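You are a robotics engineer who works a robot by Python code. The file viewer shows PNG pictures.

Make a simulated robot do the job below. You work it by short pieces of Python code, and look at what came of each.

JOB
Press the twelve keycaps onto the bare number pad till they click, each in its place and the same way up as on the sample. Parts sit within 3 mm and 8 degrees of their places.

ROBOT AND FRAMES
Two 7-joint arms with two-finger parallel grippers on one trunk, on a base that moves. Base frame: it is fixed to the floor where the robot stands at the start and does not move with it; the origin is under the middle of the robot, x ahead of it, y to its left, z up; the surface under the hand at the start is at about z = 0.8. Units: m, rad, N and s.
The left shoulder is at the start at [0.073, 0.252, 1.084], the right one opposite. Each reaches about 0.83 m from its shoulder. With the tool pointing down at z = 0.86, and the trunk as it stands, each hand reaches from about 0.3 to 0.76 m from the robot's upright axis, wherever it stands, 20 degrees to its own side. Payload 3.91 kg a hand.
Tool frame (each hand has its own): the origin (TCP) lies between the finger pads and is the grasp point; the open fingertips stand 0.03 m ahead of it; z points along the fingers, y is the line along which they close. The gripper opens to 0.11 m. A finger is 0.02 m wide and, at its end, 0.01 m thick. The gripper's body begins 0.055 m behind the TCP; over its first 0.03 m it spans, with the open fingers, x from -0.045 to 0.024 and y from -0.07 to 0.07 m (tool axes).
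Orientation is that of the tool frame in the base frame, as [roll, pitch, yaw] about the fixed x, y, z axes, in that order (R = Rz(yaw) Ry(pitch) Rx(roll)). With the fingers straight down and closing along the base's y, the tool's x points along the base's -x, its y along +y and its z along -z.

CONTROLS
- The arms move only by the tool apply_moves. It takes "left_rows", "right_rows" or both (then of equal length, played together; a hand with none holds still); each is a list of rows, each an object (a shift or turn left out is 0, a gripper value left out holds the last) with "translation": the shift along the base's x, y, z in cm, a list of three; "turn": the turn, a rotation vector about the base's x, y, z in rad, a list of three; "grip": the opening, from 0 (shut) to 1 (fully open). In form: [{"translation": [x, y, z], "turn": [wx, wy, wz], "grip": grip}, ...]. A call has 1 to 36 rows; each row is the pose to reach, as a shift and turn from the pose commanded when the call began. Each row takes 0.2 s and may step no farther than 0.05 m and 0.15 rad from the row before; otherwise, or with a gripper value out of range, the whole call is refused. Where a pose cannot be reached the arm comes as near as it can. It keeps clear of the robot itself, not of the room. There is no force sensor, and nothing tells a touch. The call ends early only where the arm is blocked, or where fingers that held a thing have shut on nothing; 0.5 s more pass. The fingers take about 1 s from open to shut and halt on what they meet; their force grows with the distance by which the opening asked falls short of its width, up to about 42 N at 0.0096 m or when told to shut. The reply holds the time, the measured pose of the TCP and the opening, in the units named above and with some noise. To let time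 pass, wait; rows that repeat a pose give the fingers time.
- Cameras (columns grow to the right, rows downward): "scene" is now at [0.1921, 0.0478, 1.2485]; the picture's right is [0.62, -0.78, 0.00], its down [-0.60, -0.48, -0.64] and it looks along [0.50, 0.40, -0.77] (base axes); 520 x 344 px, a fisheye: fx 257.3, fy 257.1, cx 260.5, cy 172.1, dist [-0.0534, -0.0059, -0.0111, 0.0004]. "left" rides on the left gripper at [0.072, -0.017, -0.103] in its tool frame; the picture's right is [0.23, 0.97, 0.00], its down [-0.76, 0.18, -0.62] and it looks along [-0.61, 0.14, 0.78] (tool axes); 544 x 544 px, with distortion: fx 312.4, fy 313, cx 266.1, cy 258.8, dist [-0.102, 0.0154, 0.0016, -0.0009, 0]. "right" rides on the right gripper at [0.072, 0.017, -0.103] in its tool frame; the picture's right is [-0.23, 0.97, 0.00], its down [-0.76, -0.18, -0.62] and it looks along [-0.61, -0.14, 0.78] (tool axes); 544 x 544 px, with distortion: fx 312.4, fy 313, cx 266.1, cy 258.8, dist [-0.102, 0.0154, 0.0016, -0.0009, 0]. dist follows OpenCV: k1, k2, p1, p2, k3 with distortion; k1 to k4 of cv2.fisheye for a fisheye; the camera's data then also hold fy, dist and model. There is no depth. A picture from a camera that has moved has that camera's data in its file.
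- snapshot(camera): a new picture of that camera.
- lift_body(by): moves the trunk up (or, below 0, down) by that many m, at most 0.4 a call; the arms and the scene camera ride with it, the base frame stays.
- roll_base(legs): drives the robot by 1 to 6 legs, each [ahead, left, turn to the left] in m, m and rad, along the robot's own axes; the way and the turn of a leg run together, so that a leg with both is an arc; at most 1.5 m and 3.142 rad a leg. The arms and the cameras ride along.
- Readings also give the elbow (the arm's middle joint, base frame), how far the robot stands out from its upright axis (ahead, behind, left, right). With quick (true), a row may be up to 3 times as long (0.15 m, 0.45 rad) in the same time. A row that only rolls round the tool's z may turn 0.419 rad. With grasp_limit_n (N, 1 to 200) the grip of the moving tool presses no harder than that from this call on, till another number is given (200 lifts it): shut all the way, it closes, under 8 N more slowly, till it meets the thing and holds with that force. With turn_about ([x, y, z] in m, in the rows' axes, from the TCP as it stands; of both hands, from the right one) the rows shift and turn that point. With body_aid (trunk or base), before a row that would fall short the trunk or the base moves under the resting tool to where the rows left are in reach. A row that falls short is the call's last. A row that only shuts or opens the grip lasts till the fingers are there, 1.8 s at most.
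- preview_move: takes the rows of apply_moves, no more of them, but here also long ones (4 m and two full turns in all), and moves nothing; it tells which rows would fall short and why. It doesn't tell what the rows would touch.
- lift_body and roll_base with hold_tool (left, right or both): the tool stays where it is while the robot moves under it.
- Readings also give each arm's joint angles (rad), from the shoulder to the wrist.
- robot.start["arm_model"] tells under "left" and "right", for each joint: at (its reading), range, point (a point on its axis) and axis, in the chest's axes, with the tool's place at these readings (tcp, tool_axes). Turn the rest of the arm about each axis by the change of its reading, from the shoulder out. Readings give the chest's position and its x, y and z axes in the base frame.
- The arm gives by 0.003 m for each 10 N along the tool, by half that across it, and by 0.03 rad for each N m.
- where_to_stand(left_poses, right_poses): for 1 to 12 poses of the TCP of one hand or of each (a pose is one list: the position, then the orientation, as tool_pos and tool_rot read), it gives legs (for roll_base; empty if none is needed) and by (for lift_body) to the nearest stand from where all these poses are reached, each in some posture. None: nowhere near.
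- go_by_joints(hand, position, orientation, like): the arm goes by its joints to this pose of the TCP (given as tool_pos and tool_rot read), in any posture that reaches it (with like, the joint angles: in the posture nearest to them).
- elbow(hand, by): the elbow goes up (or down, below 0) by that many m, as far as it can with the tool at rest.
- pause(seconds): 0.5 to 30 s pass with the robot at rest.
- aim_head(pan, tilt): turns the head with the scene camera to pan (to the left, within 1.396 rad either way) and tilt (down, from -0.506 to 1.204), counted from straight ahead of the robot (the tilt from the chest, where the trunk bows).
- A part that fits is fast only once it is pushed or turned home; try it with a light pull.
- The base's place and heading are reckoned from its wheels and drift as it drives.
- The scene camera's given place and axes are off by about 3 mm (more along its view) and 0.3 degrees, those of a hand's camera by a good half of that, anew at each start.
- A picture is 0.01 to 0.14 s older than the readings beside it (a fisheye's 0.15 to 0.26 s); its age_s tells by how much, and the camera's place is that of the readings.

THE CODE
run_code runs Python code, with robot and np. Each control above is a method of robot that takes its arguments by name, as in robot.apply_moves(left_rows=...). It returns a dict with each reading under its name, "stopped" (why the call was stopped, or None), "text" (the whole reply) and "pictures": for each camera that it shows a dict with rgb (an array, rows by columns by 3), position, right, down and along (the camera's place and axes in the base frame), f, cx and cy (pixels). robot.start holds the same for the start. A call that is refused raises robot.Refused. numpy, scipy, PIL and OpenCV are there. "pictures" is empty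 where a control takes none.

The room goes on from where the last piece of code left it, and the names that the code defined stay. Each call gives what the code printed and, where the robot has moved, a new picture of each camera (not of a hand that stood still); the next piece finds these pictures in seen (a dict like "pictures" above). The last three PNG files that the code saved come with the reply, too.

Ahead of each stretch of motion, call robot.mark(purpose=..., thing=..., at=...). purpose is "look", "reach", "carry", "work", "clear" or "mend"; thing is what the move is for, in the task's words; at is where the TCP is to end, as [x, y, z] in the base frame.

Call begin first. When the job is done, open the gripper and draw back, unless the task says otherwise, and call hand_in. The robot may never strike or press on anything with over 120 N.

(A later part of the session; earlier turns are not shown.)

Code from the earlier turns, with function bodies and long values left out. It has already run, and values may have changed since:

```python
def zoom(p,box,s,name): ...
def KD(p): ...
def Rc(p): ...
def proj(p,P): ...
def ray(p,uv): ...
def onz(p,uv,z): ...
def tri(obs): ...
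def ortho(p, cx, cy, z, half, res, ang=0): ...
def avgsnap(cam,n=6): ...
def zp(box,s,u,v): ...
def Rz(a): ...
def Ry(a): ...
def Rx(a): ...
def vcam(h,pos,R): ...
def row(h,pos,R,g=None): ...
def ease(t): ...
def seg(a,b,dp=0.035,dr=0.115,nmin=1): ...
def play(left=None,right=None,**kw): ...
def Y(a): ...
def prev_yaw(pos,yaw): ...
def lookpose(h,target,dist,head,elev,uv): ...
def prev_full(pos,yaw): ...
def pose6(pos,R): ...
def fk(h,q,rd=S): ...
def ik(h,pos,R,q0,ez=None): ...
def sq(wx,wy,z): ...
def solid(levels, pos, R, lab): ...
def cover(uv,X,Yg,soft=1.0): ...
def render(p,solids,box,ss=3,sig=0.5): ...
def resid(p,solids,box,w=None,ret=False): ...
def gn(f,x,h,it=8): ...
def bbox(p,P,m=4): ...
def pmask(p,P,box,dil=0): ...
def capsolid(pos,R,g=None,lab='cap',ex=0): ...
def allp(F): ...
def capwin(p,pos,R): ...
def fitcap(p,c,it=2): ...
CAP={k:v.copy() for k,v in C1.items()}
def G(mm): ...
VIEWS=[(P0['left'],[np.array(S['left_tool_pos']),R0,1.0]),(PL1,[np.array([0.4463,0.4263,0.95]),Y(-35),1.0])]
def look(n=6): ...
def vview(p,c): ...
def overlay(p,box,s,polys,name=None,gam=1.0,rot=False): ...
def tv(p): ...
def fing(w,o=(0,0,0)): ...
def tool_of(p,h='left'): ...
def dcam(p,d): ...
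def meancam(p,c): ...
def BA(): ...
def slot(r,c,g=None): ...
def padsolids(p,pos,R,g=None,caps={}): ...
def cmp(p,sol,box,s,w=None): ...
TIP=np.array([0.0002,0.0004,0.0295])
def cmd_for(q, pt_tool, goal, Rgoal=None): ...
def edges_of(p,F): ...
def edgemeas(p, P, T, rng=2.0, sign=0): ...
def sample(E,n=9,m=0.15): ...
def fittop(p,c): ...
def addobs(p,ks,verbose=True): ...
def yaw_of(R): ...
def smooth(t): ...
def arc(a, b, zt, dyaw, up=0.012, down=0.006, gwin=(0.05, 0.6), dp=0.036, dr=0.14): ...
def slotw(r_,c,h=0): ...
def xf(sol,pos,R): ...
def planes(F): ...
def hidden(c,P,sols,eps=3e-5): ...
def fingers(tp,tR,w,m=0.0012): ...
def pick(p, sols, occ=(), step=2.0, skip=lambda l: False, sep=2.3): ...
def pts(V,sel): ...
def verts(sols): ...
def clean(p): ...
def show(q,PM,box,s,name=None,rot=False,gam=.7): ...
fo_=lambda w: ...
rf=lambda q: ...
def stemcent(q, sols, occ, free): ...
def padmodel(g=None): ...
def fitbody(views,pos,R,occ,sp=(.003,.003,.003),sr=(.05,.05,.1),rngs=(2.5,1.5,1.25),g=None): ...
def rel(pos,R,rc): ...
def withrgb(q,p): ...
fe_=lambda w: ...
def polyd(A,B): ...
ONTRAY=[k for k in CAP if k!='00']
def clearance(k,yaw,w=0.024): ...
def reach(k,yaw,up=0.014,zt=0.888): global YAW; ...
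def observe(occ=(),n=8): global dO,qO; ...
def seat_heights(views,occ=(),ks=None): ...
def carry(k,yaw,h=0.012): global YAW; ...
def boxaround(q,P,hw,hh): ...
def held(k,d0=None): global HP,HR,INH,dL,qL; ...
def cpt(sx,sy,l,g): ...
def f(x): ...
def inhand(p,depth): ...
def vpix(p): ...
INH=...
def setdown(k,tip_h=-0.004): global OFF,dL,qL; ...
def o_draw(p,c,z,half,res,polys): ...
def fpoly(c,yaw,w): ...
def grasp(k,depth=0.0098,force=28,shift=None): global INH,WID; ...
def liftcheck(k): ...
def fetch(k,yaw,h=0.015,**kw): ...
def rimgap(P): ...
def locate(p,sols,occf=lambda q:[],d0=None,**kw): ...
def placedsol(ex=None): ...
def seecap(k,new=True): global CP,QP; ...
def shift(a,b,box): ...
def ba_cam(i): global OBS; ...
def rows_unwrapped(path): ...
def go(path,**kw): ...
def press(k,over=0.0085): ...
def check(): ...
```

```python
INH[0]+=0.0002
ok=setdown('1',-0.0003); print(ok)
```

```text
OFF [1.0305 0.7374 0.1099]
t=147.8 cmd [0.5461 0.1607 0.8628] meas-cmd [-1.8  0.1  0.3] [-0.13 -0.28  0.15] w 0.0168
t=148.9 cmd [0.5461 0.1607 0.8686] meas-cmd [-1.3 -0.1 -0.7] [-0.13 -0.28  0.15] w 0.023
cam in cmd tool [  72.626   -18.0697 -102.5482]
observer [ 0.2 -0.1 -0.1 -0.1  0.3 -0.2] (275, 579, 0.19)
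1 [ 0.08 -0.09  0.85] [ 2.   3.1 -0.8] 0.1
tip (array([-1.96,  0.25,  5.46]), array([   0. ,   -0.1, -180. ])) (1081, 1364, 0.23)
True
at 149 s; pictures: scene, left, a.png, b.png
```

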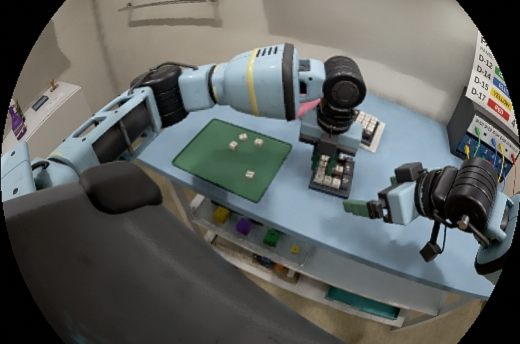

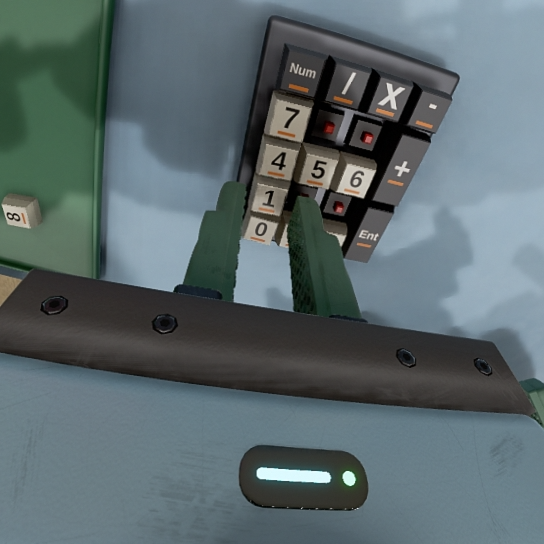

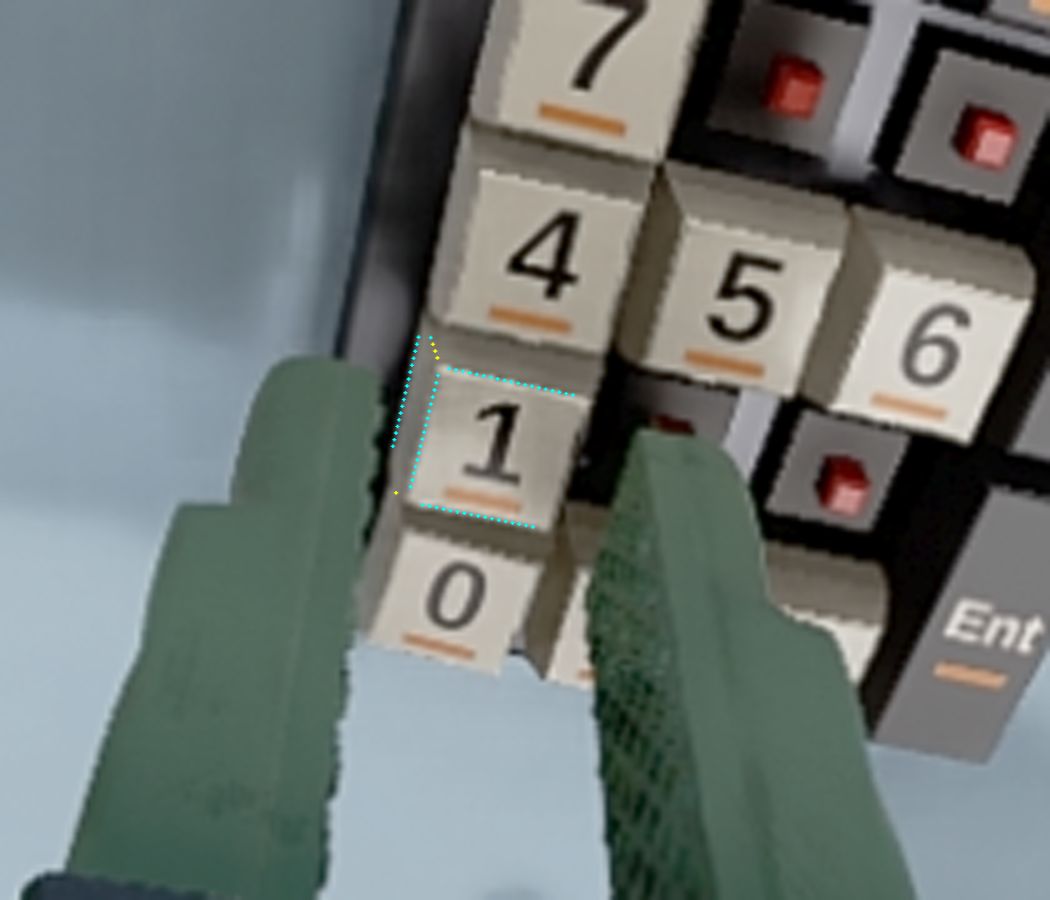

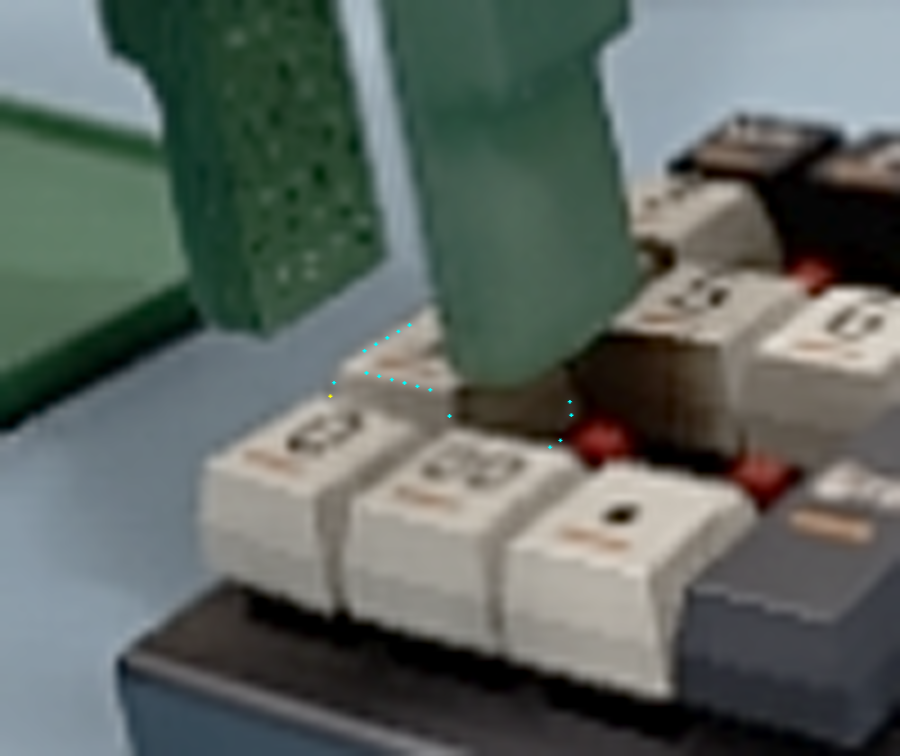

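```python
press('1')
reach('9',CAP['9'][3])
check(); seecap('9')
```

```text
t=150.9 cmd [0.5474 0.161  0.8546] meas-cmd [-1.5 -1.1  8.2] [-0.18 -0.48  0.26] w 0.0
clearance (np.float64(2.7), '2')
t=153.3 cmd [0.5334 0.3764 0.8541] meas-cmd [ 0.8 -0.3  0.2] [-0.14 -0.08 -0.  ] w 0.024
10 rows [1.798, 1.035, -1.26, 1.655, 1.419, -1.621, -1.665]
observer [-0.1 -0.3 -0.   0.5 -0.4 -0.1] (307, 598, 0.13)
00: h0.13 yaw1.5 | 6: h0.18 yaw-0.3 | .: h0.19 yaw1.3 | 5: h-0.03 yaw2.2 | 4: h0.04 yaw1.9 | 0: h0.05 yaw-4.0 | 7: h0.04 yaw-2.0 | 1: h0.03 yaw-2.1 | 
cam in cmd tool [  73.6835  -16.4335 -102.6166]
[   0.5349    0.3766    0.8156 -129.4861] 7.284812651252985 [   0.5348    0.3766    0.8156 -129.4143] 14.467012047446074 0.26285270602672384
tip-cap mm [-1.  -0.3  9.5] dyaw -0.18
at 153 s; pictures: scene, left, b.png, a.png
```

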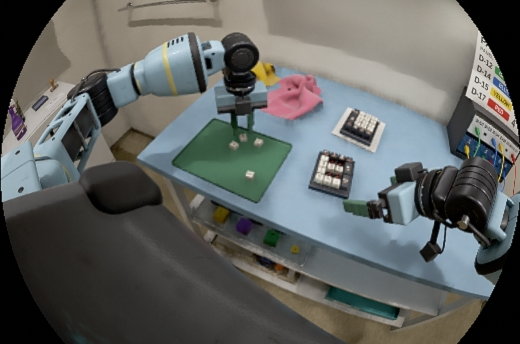

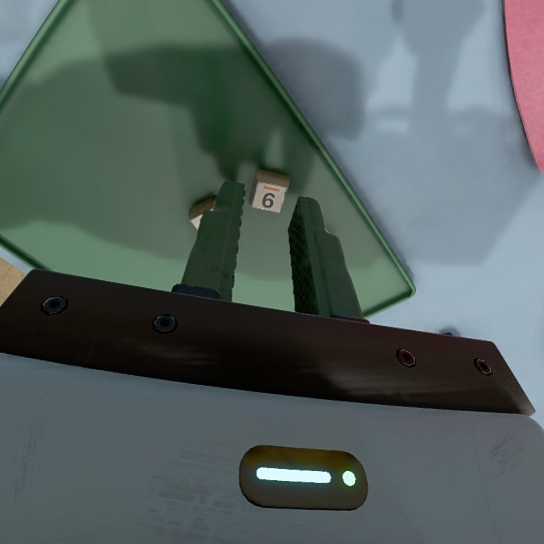

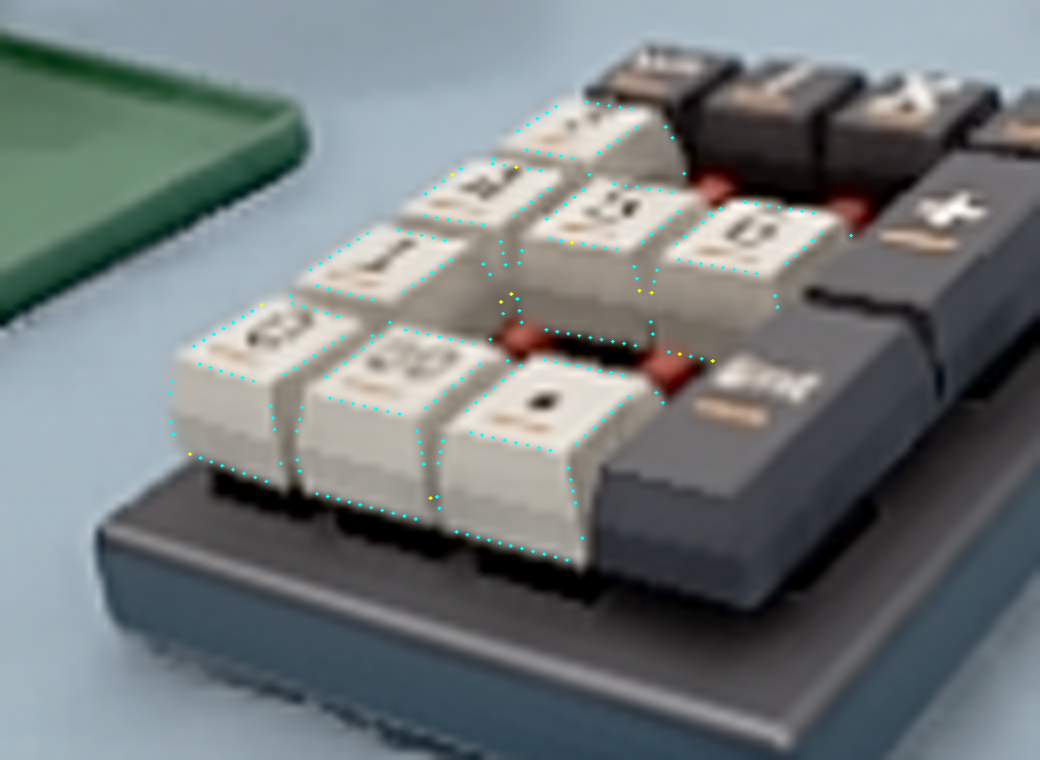

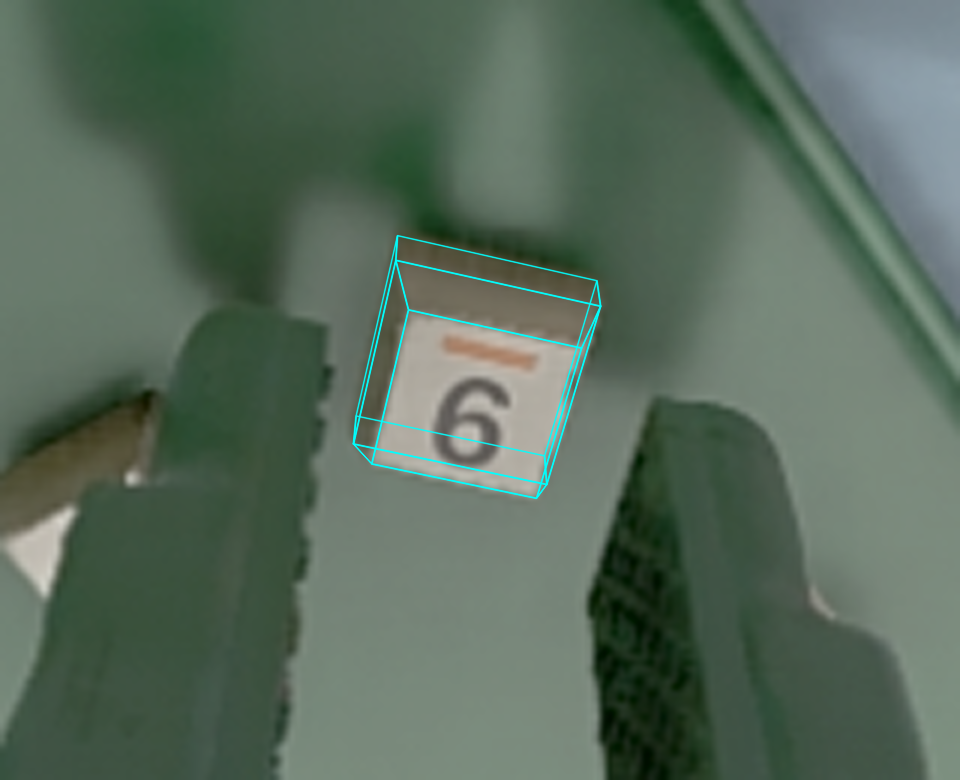

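```python
OFF=np.array([0.0005,0.0012,0.0002])
fetch('9',17.9,depth=0.0094)
```

```text
t=154.3 cmd [0.5344 0.3767 0.8352] meas-cmd [-1.1 -0.4  0.1] [-0.14 -0.08 -0.  ] w 0.024
t=155.1 cmd [0.5344 0.3767 0.8352] meas-cmd [-1.2 -0.3  0.2] [-0.14 -0.08 -0.  ] w 0.0169
cam in cmd tool [  72.0236  -17.1219 -102.5   ]
in hand [-1.51  0.21] 90.6 14.14 0.13 [267.45 216.01]
t=155.8 cmd [0.5344 0.3767 0.8392] meas-cmd [-1.8 -1.5  0.4] [-0.14 -0.08 -0.  ] w 0.0169
cam in cmd tool [  70.9612  -17.1581 -103.2   ]
in hand [-1.51  0.2 ] 90.4 14.13 0.17 [267.45 216.02]
t=160.6 cmd [0.5954 0.1366 0.869 ] meas-cmd [ 0.4 -0.7  0.9] [-0.27 -0.03  0.01] w 0.0171
22 rows [1.833, 0.398, -1.194, 1.368, 1.264, -1.766, 1.206]
cam in cmd tool [  72.4107  -16.4214 -103.8581]
left [ 0.3  0.4 -0.4 -8.  -2.3 -1.4] (881, 1401, 0.28)
observer [ 0.1  0.5 -0.2 -0.5 -0.1  0.3] (290, 581, 0.16)
predicted [ 1.05 -0.02 15.21] [-0.7 -0.  -0.1]
cap [ 0.99  0.03 14.92] [1.2 6.8 0.9] 0.26 in tool [-0.04  0.36 20.68] mouth [-0.32  0.25  4.  ]
at 161 s; pictures: scene, left, c.png, a.png, b.png
```

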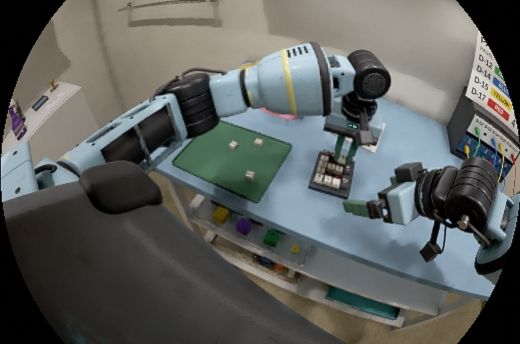

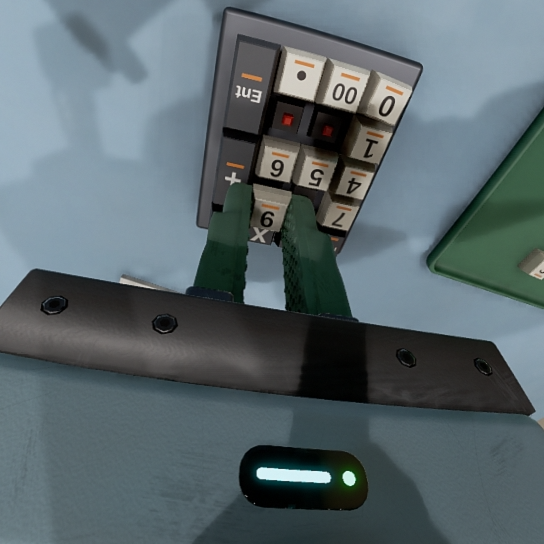

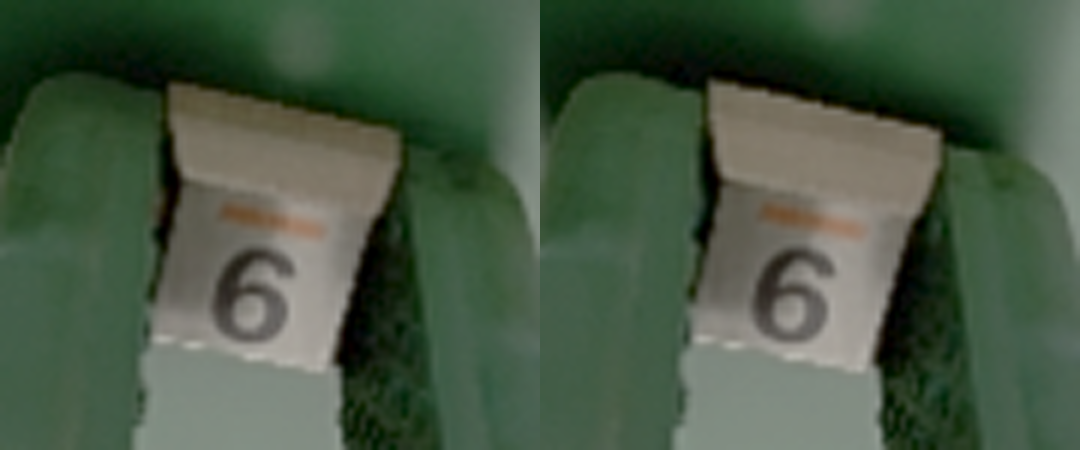

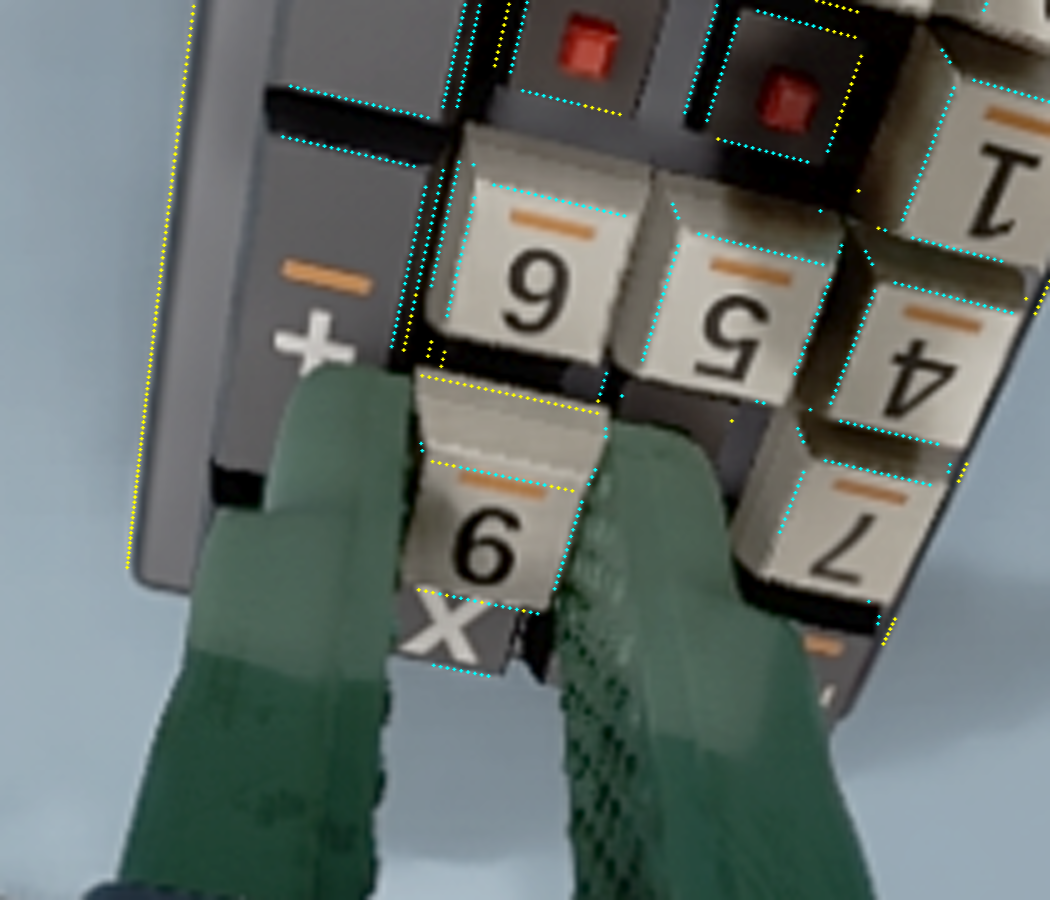

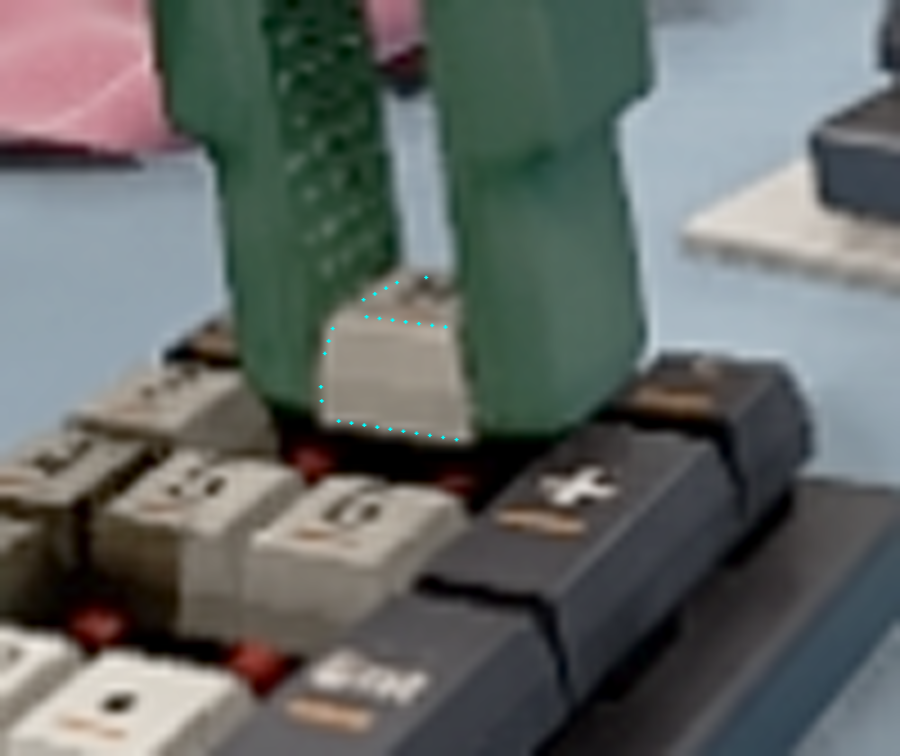

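```python
def init_inh(v,depth):
    # the cap's place across the fingers from its picture row
    x=(218.8-v)*0.00051+(depth-0.010)*0.58
    return np.array([x,0.00025,TIP[2]-depth])
INH=init_inh(216.02,0.0094); print(INH); held('9')
```

```text
[0.0011 0.0003 0.0201]
cam in cmd tool [  72.4107  -16.4214 -103.8581]
left [ 0.3  0.4 -0.4 -8.1 -2.4 -1.5] (876, 1395, 0.28)
observer [ 0.   0.   0.  -0.3  0.   0.1] (290, 581, 0.16)
predicted [-0.12 -0.07 15.51] [-0.7 -0.  -0.1]
cap [-1.12 -0.31 16.34] [-0.5 -0.2 -0.2] 0.2 in tool [ 2.07 -0.01 19.27] mouth [-1.09 -0.41  5.34]
at 161 s; pictures: a.png, b.png
```

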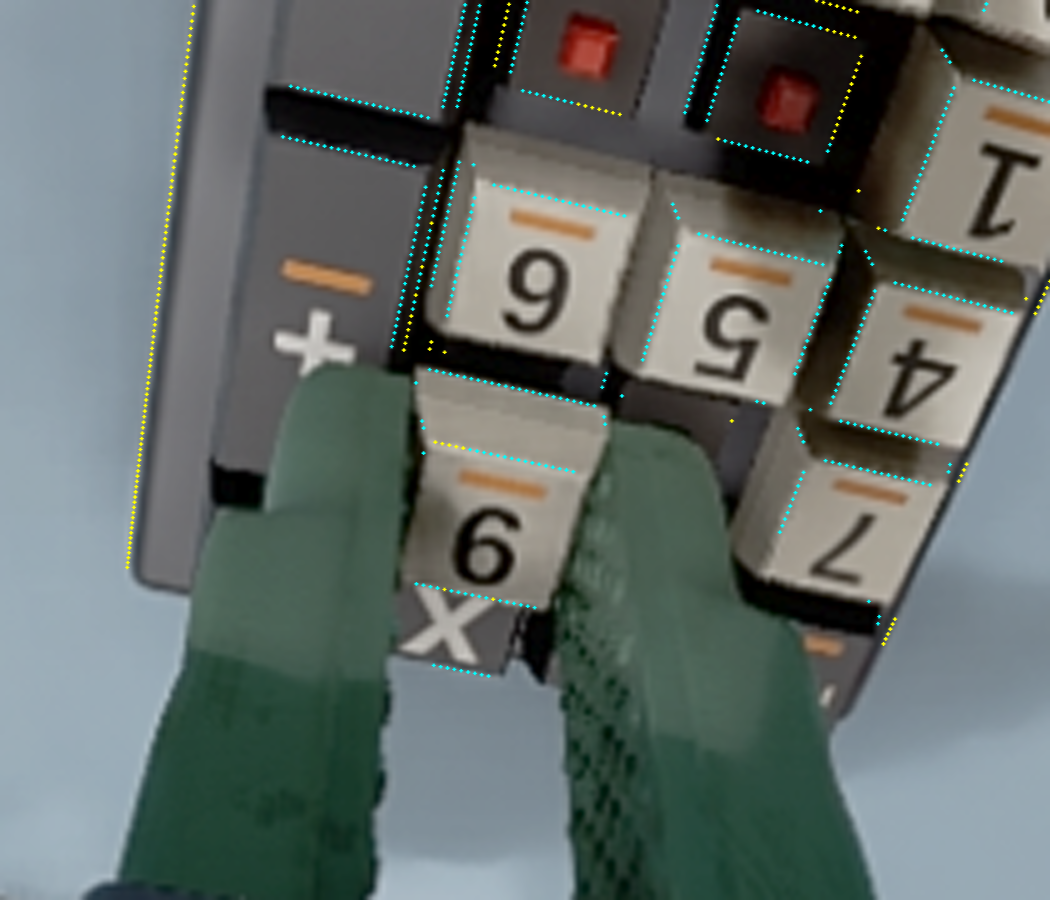

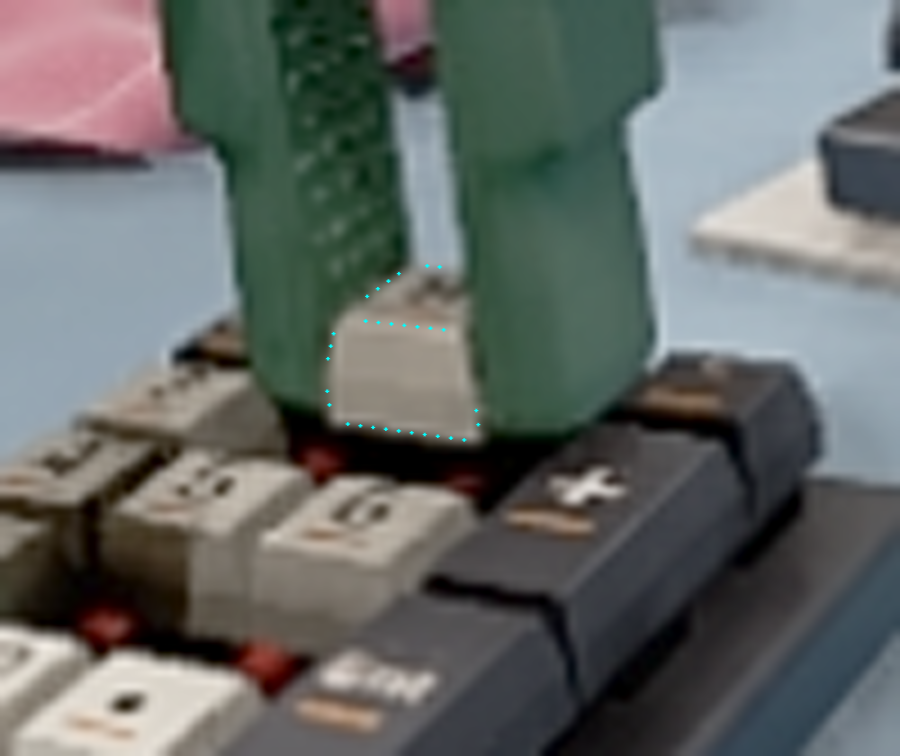

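```python
INH=np.array([0.0017,0.0001,0.0196])
if setdown('9',0.0009):
    press('9')
    reach('8',CAP['8'][3]-90)
    check(); seecap('8')
```

```text
OFF [-0.4962  0.8868 -0.0119]
t=161.4 cmd [0.596  0.137  0.8638] meas-cmd [-0.7  0.4 -0.4] [-0.3   0.08  0.01] w 0.0171
t=162.6 cmd [0.596  0.137  0.8684] meas-cmd [-0.5  0.7 -0.1] [-0.07  0.1   0.01] w 0.0229
cam in cmd tool [  72.31    -16.9062 -103.27  ]
observer [-0.  -0.2  0.2 -0.2  0.3 -0.3] (290, 590, 0.17)
9 [-0.53  0.03  1.49] [-0.8 -2.7 -1.4] 0.11
tip (array([1.37, 0.03, 5.29]), array([-0.3,  0.2, -0.3])) (971, 1477, 0.29)
t=164.5 cmd [0.594  0.1366 0.8546] meas-cmd [-0.5  0.6  8.5] [-0.05 -0.32 -0.1 ] w 0.0
clearance (np.float64(55.7), '2')
t=167.0 cmd [0.4516 0.2826 0.8541] meas-cmd [-0.8 -0.2 -1.2] [ 0.23 -0.04 -0.06] w 0.0239
10 rows [1.676, 1.019, -1.173, 2.063, 1.384, -1.696, 1.323]
observer [-0.1 -0.4  0.   0.6 -0.3 -0.2] (327, 619, 0.12)
00: h0.15 yaw1.4 | 6: h0.11 yaw-0.3 | .: h0.2 yaw1.3 | 5: h0.03 yaw2.8 | 4: h0.08 yaw3.5 | 0: h0.08 yaw-3.9 | 7: h0.07 yaw-2.3 | 1: h0.01 yaw-2.4 | 9: h0.18 yaw-1.7 | 
cam in cmd tool [  72.8351  -17.673  -102.6166]
[  0.4518   0.2837   0.8156 109.5504] 9.777759021704046 [  0.4518   0.2838   0.8156 109.7274] 14.473107231594046 0.25433654945792356
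tip-cap mm [-0.5 -0.8  9.5] dyaw 0.26
at 167 s; pictures: scene, left, b.png, a.png
```

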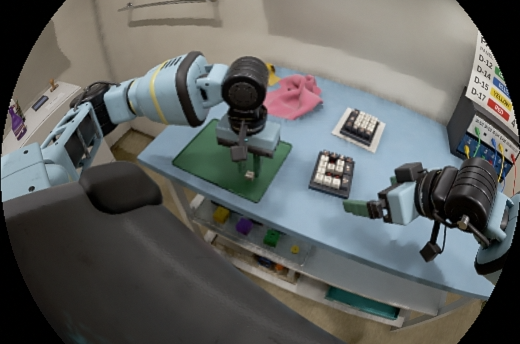

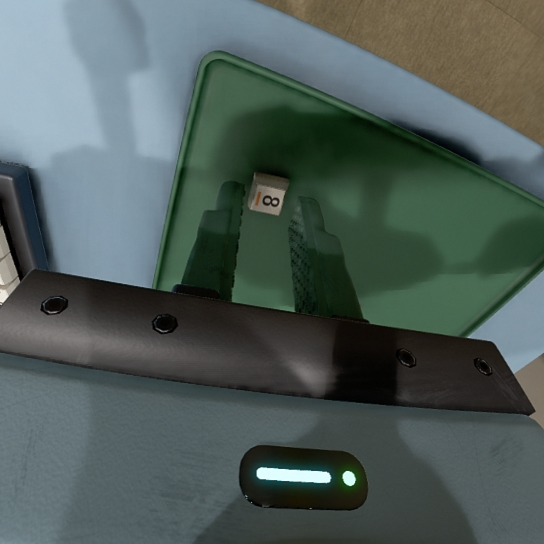

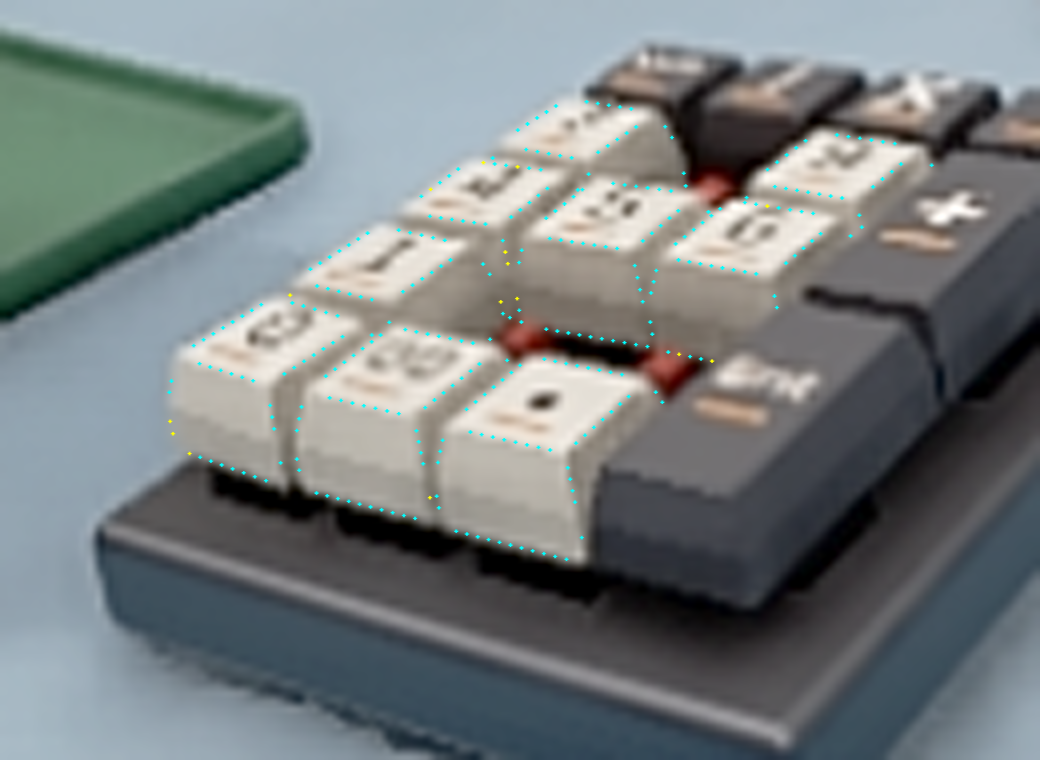

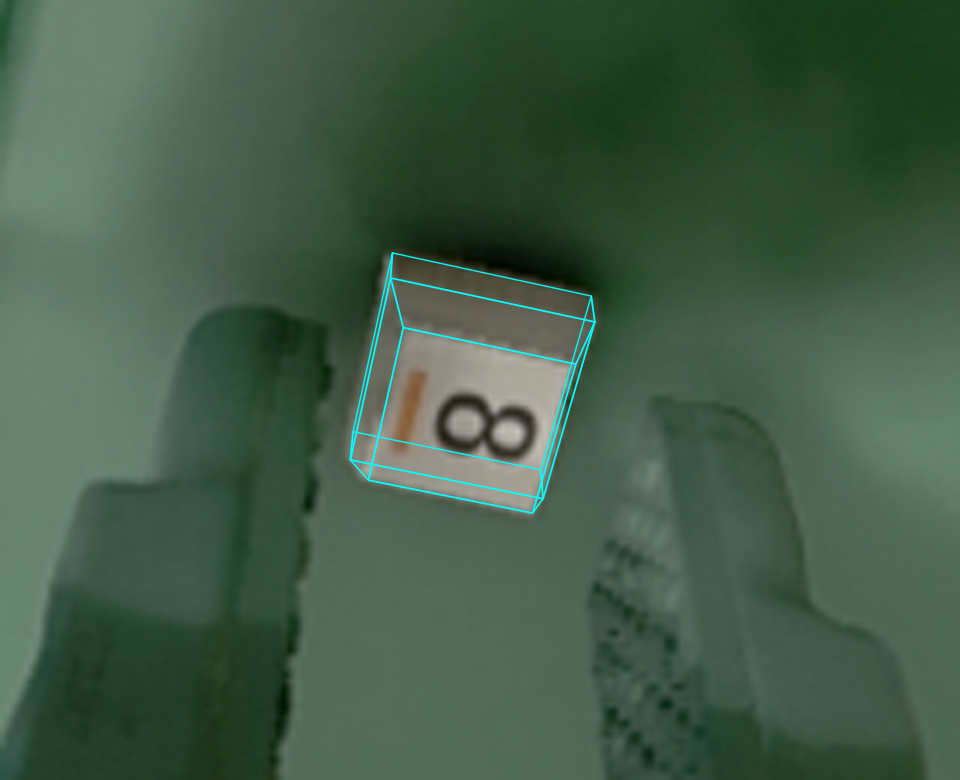

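```python
def fetch(k,yaw,h=0.016,**kw):
    global INH
    w=grasp(k,**kw)
    if 0.0165<w<0.0178 and liftcheck(k):
        INH=init_inh(vpix(VIEWS[-1][0]),0.0098)
        carry(k,yaw,h=h); held(k)
OFF=np.array([0.0005,0.0015,-0.0002])
fetch('8',-72.1,depth=0.0093)
```

```text
t=168.1 cmd [0.4521 0.2834 0.8353] meas-cmd [-0.7  0.2 -0.2] [ 0.18  0.12 -0.06] w 0.0239
t=168.9 cmd [0.4521 0.2834 0.8353] meas-cmd [-2.  -1.2 -0.6] [ 0.16 -0.01 -0.06] w 0.0172
cam in cmd tool [  73.8307  -17.7422 -102.6   ]
in hand [0.13 0.2 ] 90.9 14.69 0.48 [266.61 219.05]
t=169.6 cmd [0.4521 0.2834 0.8393] meas-cmd [-0.2 -0.8 -0.8] [ 0.29 -0.02 -0.  ] w 0.0172
cam in cmd tool [  73.8637  -17.8366 -102.1   ]
in hand [0.19 0.34] 92.1 14.47 0.44 [266.88 219.22]
t=173.1 cmd [0.5892 0.1556 0.8689] meas-cmd [-0.6 -1.6 -0.4] [-0.06 -0.18  0.16] w 0.0172
15 rows [1.888, 0.471, -1.299, 1.422, 1.346, -1.705, -0.347]
cam in cmd tool [  72.7552  -17.5581 -102.6581]
left [ 0.3 -1.7 -0.6 -2.5  2.7 -2. ] (683, 1223, 0.26)
observer [-0.1  0.4 -0.1 -0.1 -0.8  0.5] (314, 601, 0.16)
predicted [ 0.16 -0.3  15.14] [-0.1  0.  -0. ]
cap [ 0.2  -0.74 14.89] [ 3.  -0.5  0. ] 0.13 in tool [-0.77  0.29 19.95] mouth [ 0.3  -0.16  3.91]
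at 173 s; pictures: scene, left, c.png, a.png, b.png
```

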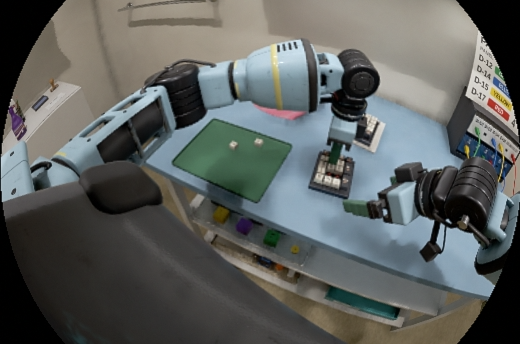

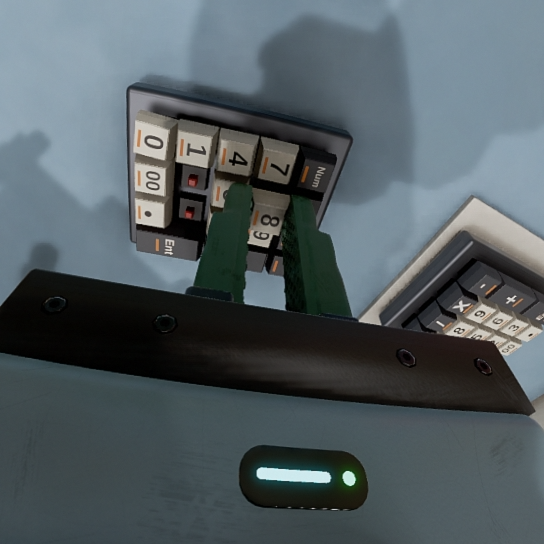

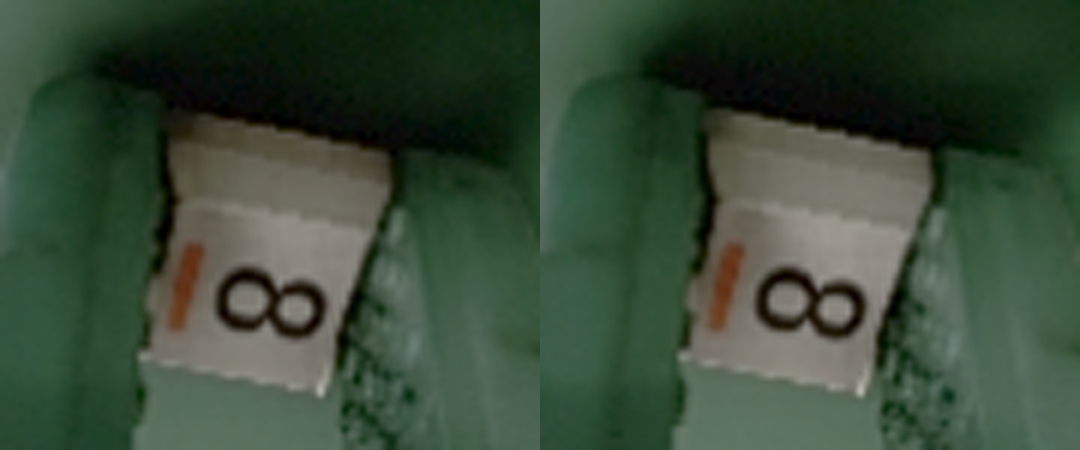

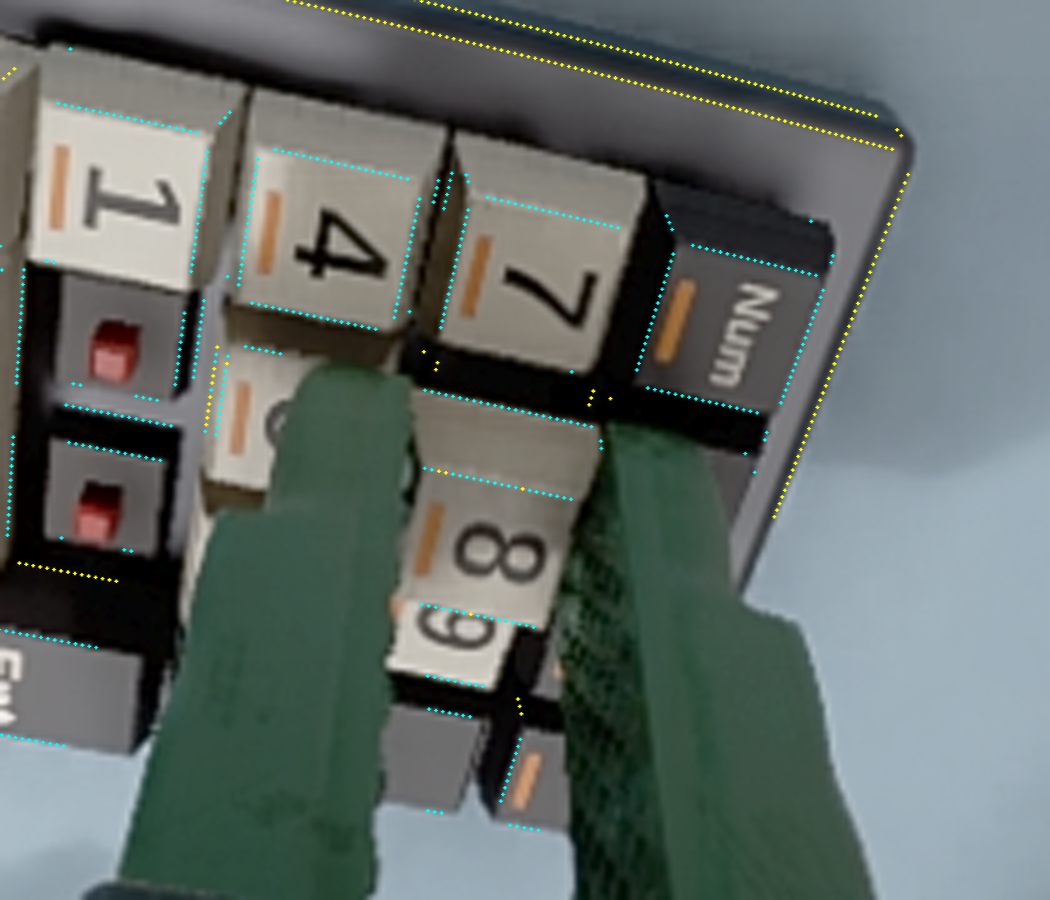

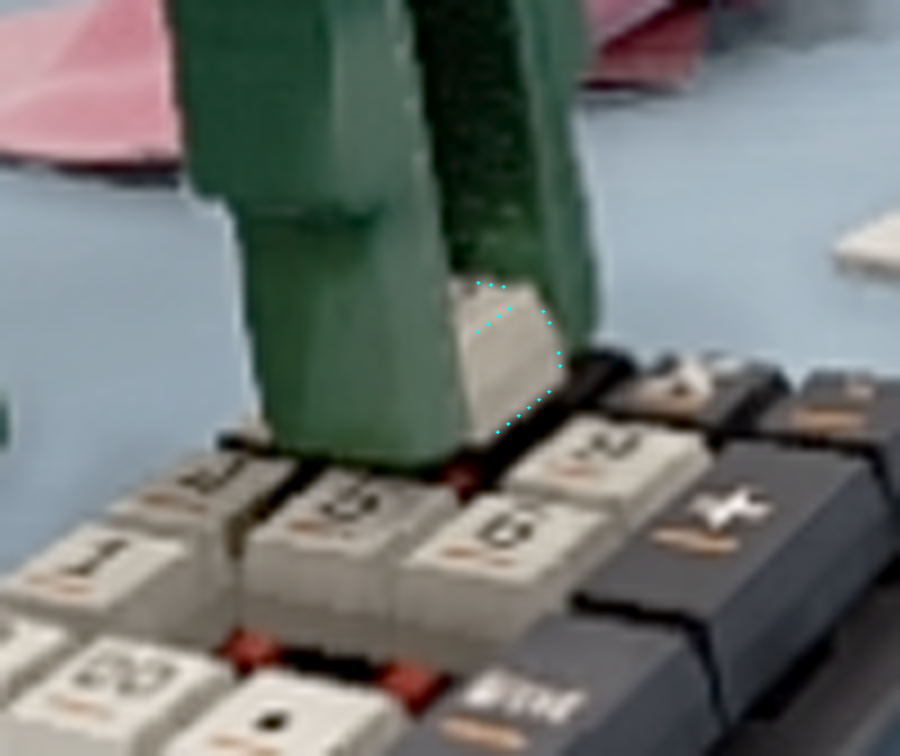

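```python
INH[0]+=0.0003
if setdown('8',0.0008):
    press('8')
    reach('2',CAP['2'][3]-180)
    check(); seecap('2')
```

```text
OFF [0.2528 1.7362 0.6595]
t=174.1 cmd [0.5888 0.1559 0.8644] meas-cmd [ 0.9 -0.6 -2. ] [-0.08 -0.12  0.16] w 0.0172
t=175.3 cmd [0.5888 0.1559 0.8691] meas-cmd [ 0.6 -0.6 -1.6] [-0.06 -0.18  0.16] w 0.0229
cam in cmd tool [  72.6546  -17.7673 -102.7985]
observer [ 0.  -0.2 -0.1  0.1 -0.5 -0.1] (311, 602, 0.16)
8 [0.03 0.09 1.19] [-0.9 -0.3 -0.5] 0.16
tip (array([0.06, 0.44, 5.63]), array([ -0.1,  -0. , -90. ])) (736, 1264, 0.24)
t=177.2 cmd [0.5882 0.1555 0.8548] meas-cmd [ 0.3 -0.1  8. ] [ 0.02 -0.63  0.1 ] w 0.0
clearance (np.float64(26.1), '3')
t=179.7 cmd [0.4978 0.3756 0.8541] meas-cmd [-0.8  0.6 -1.3] [-0.18  0.08  0.12] w 0.0241
11 rows [1.765, 1.127, -1.251, 1.81, 1.435, -1.609, -0.848]
observer [-0.2 -0.3  0.1  0.3  0.3 -0.6] (333, 624, 0.13)
00: h0.14 yaw1.4 | 6: h0.15 yaw-0.1 | .: h0.18 yaw1.3 | 5: h0.0 yaw2.3 | 4: h0.08 yaw0.3 | 0: h0.07 yaw-4.1 | 7: h0.11 yaw-3.6 | 1: h0.02 yaw-2.0 | 9: h0.2 yaw-1.3 | 8: h0.25 yaw-1.5 | 
cam in cmd tool [  73.8448  -17.0551 -101.3166]
[ 0.5002  0.3753  0.8156 93.3228] 9.513897372531229 [ 0.5003  0.3754  0.8156 94.0857] 14.575743323916917 0.19988385381026474
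tip-cap mm [-2.1  0.4  9.5] dyaw 0.0
at 180 s; pictures: scene, left, b.png, a.png
```

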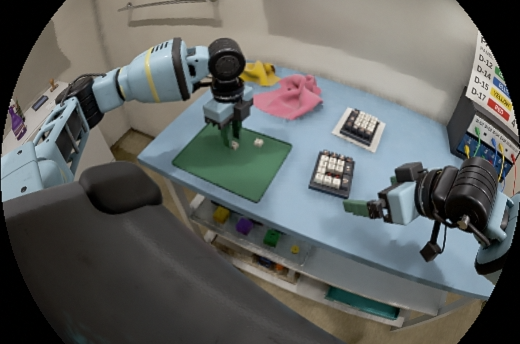

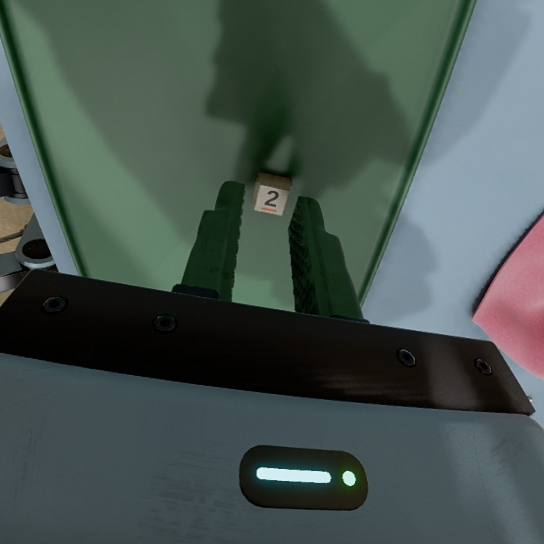

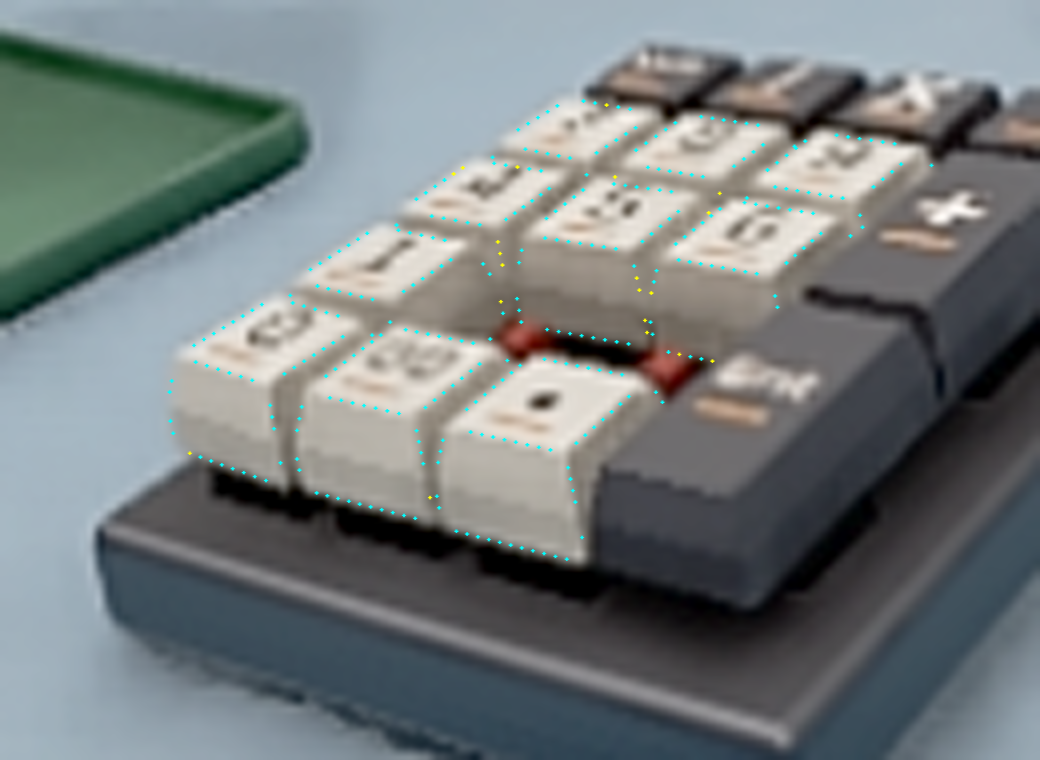

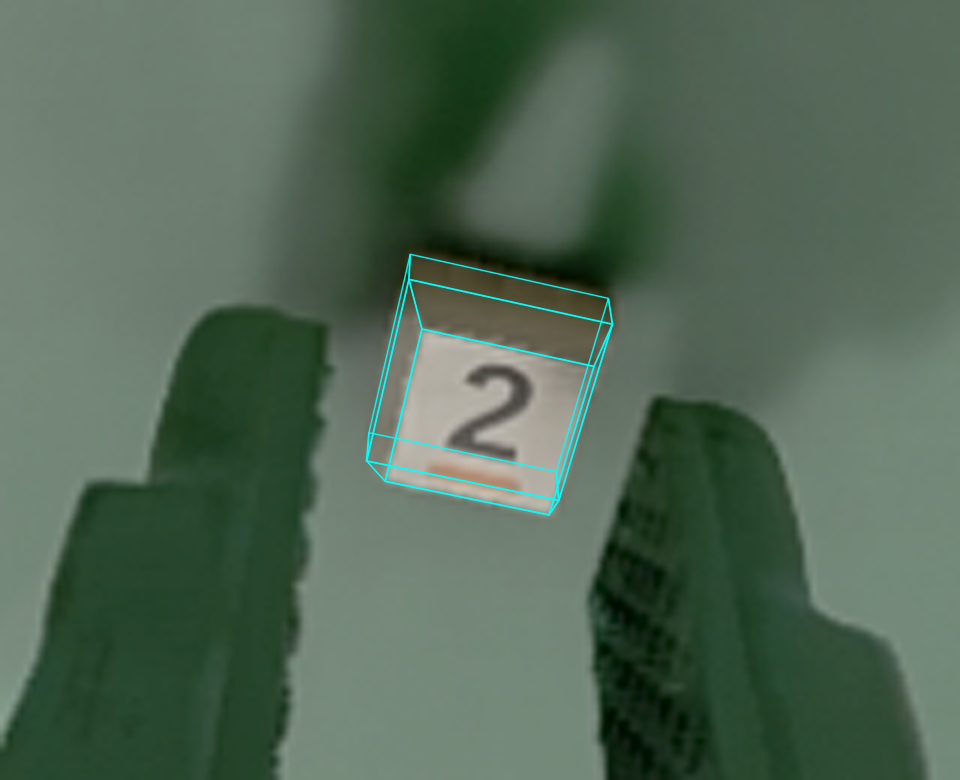

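```python
OFF=np.array([0.0009,0.0008,0.0])
fetch('2',-162.1,depth=0.0093)
```

```text
t=180.7 cmd [0.4999 0.3751 0.8353] meas-cmd [-0.8 -0.1 -0.5] [-0.07  0.2   0.12] w 0.0241
t=181.4 cmd [0.4999 0.3751 0.8353] meas-cmd [-0.8 -0.  -0.6] [-0.07  0.2   0.12] w 0.0171
cam in cmd tool [  72.6551  -18.3253 -103.7   ]
in hand [-1.48  0.25] 89.9 14.15 0.14 [267.54 216.09]
t=182.1 cmd [0.4999 0.3751 0.8393] meas-cmd [-1.5  0.3 -0.2] [-0.06  0.09  0.12] w 0.0169
cam in cmd tool [  73.8122  -17.6463 -103.5   ]
in hand [-1.47  0.26] 89.9 14.15 0.16 [267.54 216.1 ]
t=185.2 cmd [0.5524 0.1428 0.8691] meas-cmd [-0.1 -0.7 -0.6] [-0.07  0.1   0.43] w 0.0169
13 rows [1.906, 0.517, -1.347, 1.59, 1.396, -1.693, -1.782]
cam in cmd tool [  72.7437  -15.9399 -103.2581]
left [-1.3 -1.5 -0.   7.  -0.3  1.2] (1026, 1641, 0.29)
observer [ 0.2  0.8 -0.2 -0.3  0.4 -0.2] (259, 564, 0.16)
predicted [-0.19 -0.78 16.14] [0.3 0.1 0.3]
cap [ 0.05 -0.65 16.52] [ 0.2 -3.9  0.4] 0.09 in tool [ 1.5   0.12 19.31] mouth [ 0.79 -0.6   5.55]
at 185 s; pictures: scene, left, c.png, a.png, b.png
```

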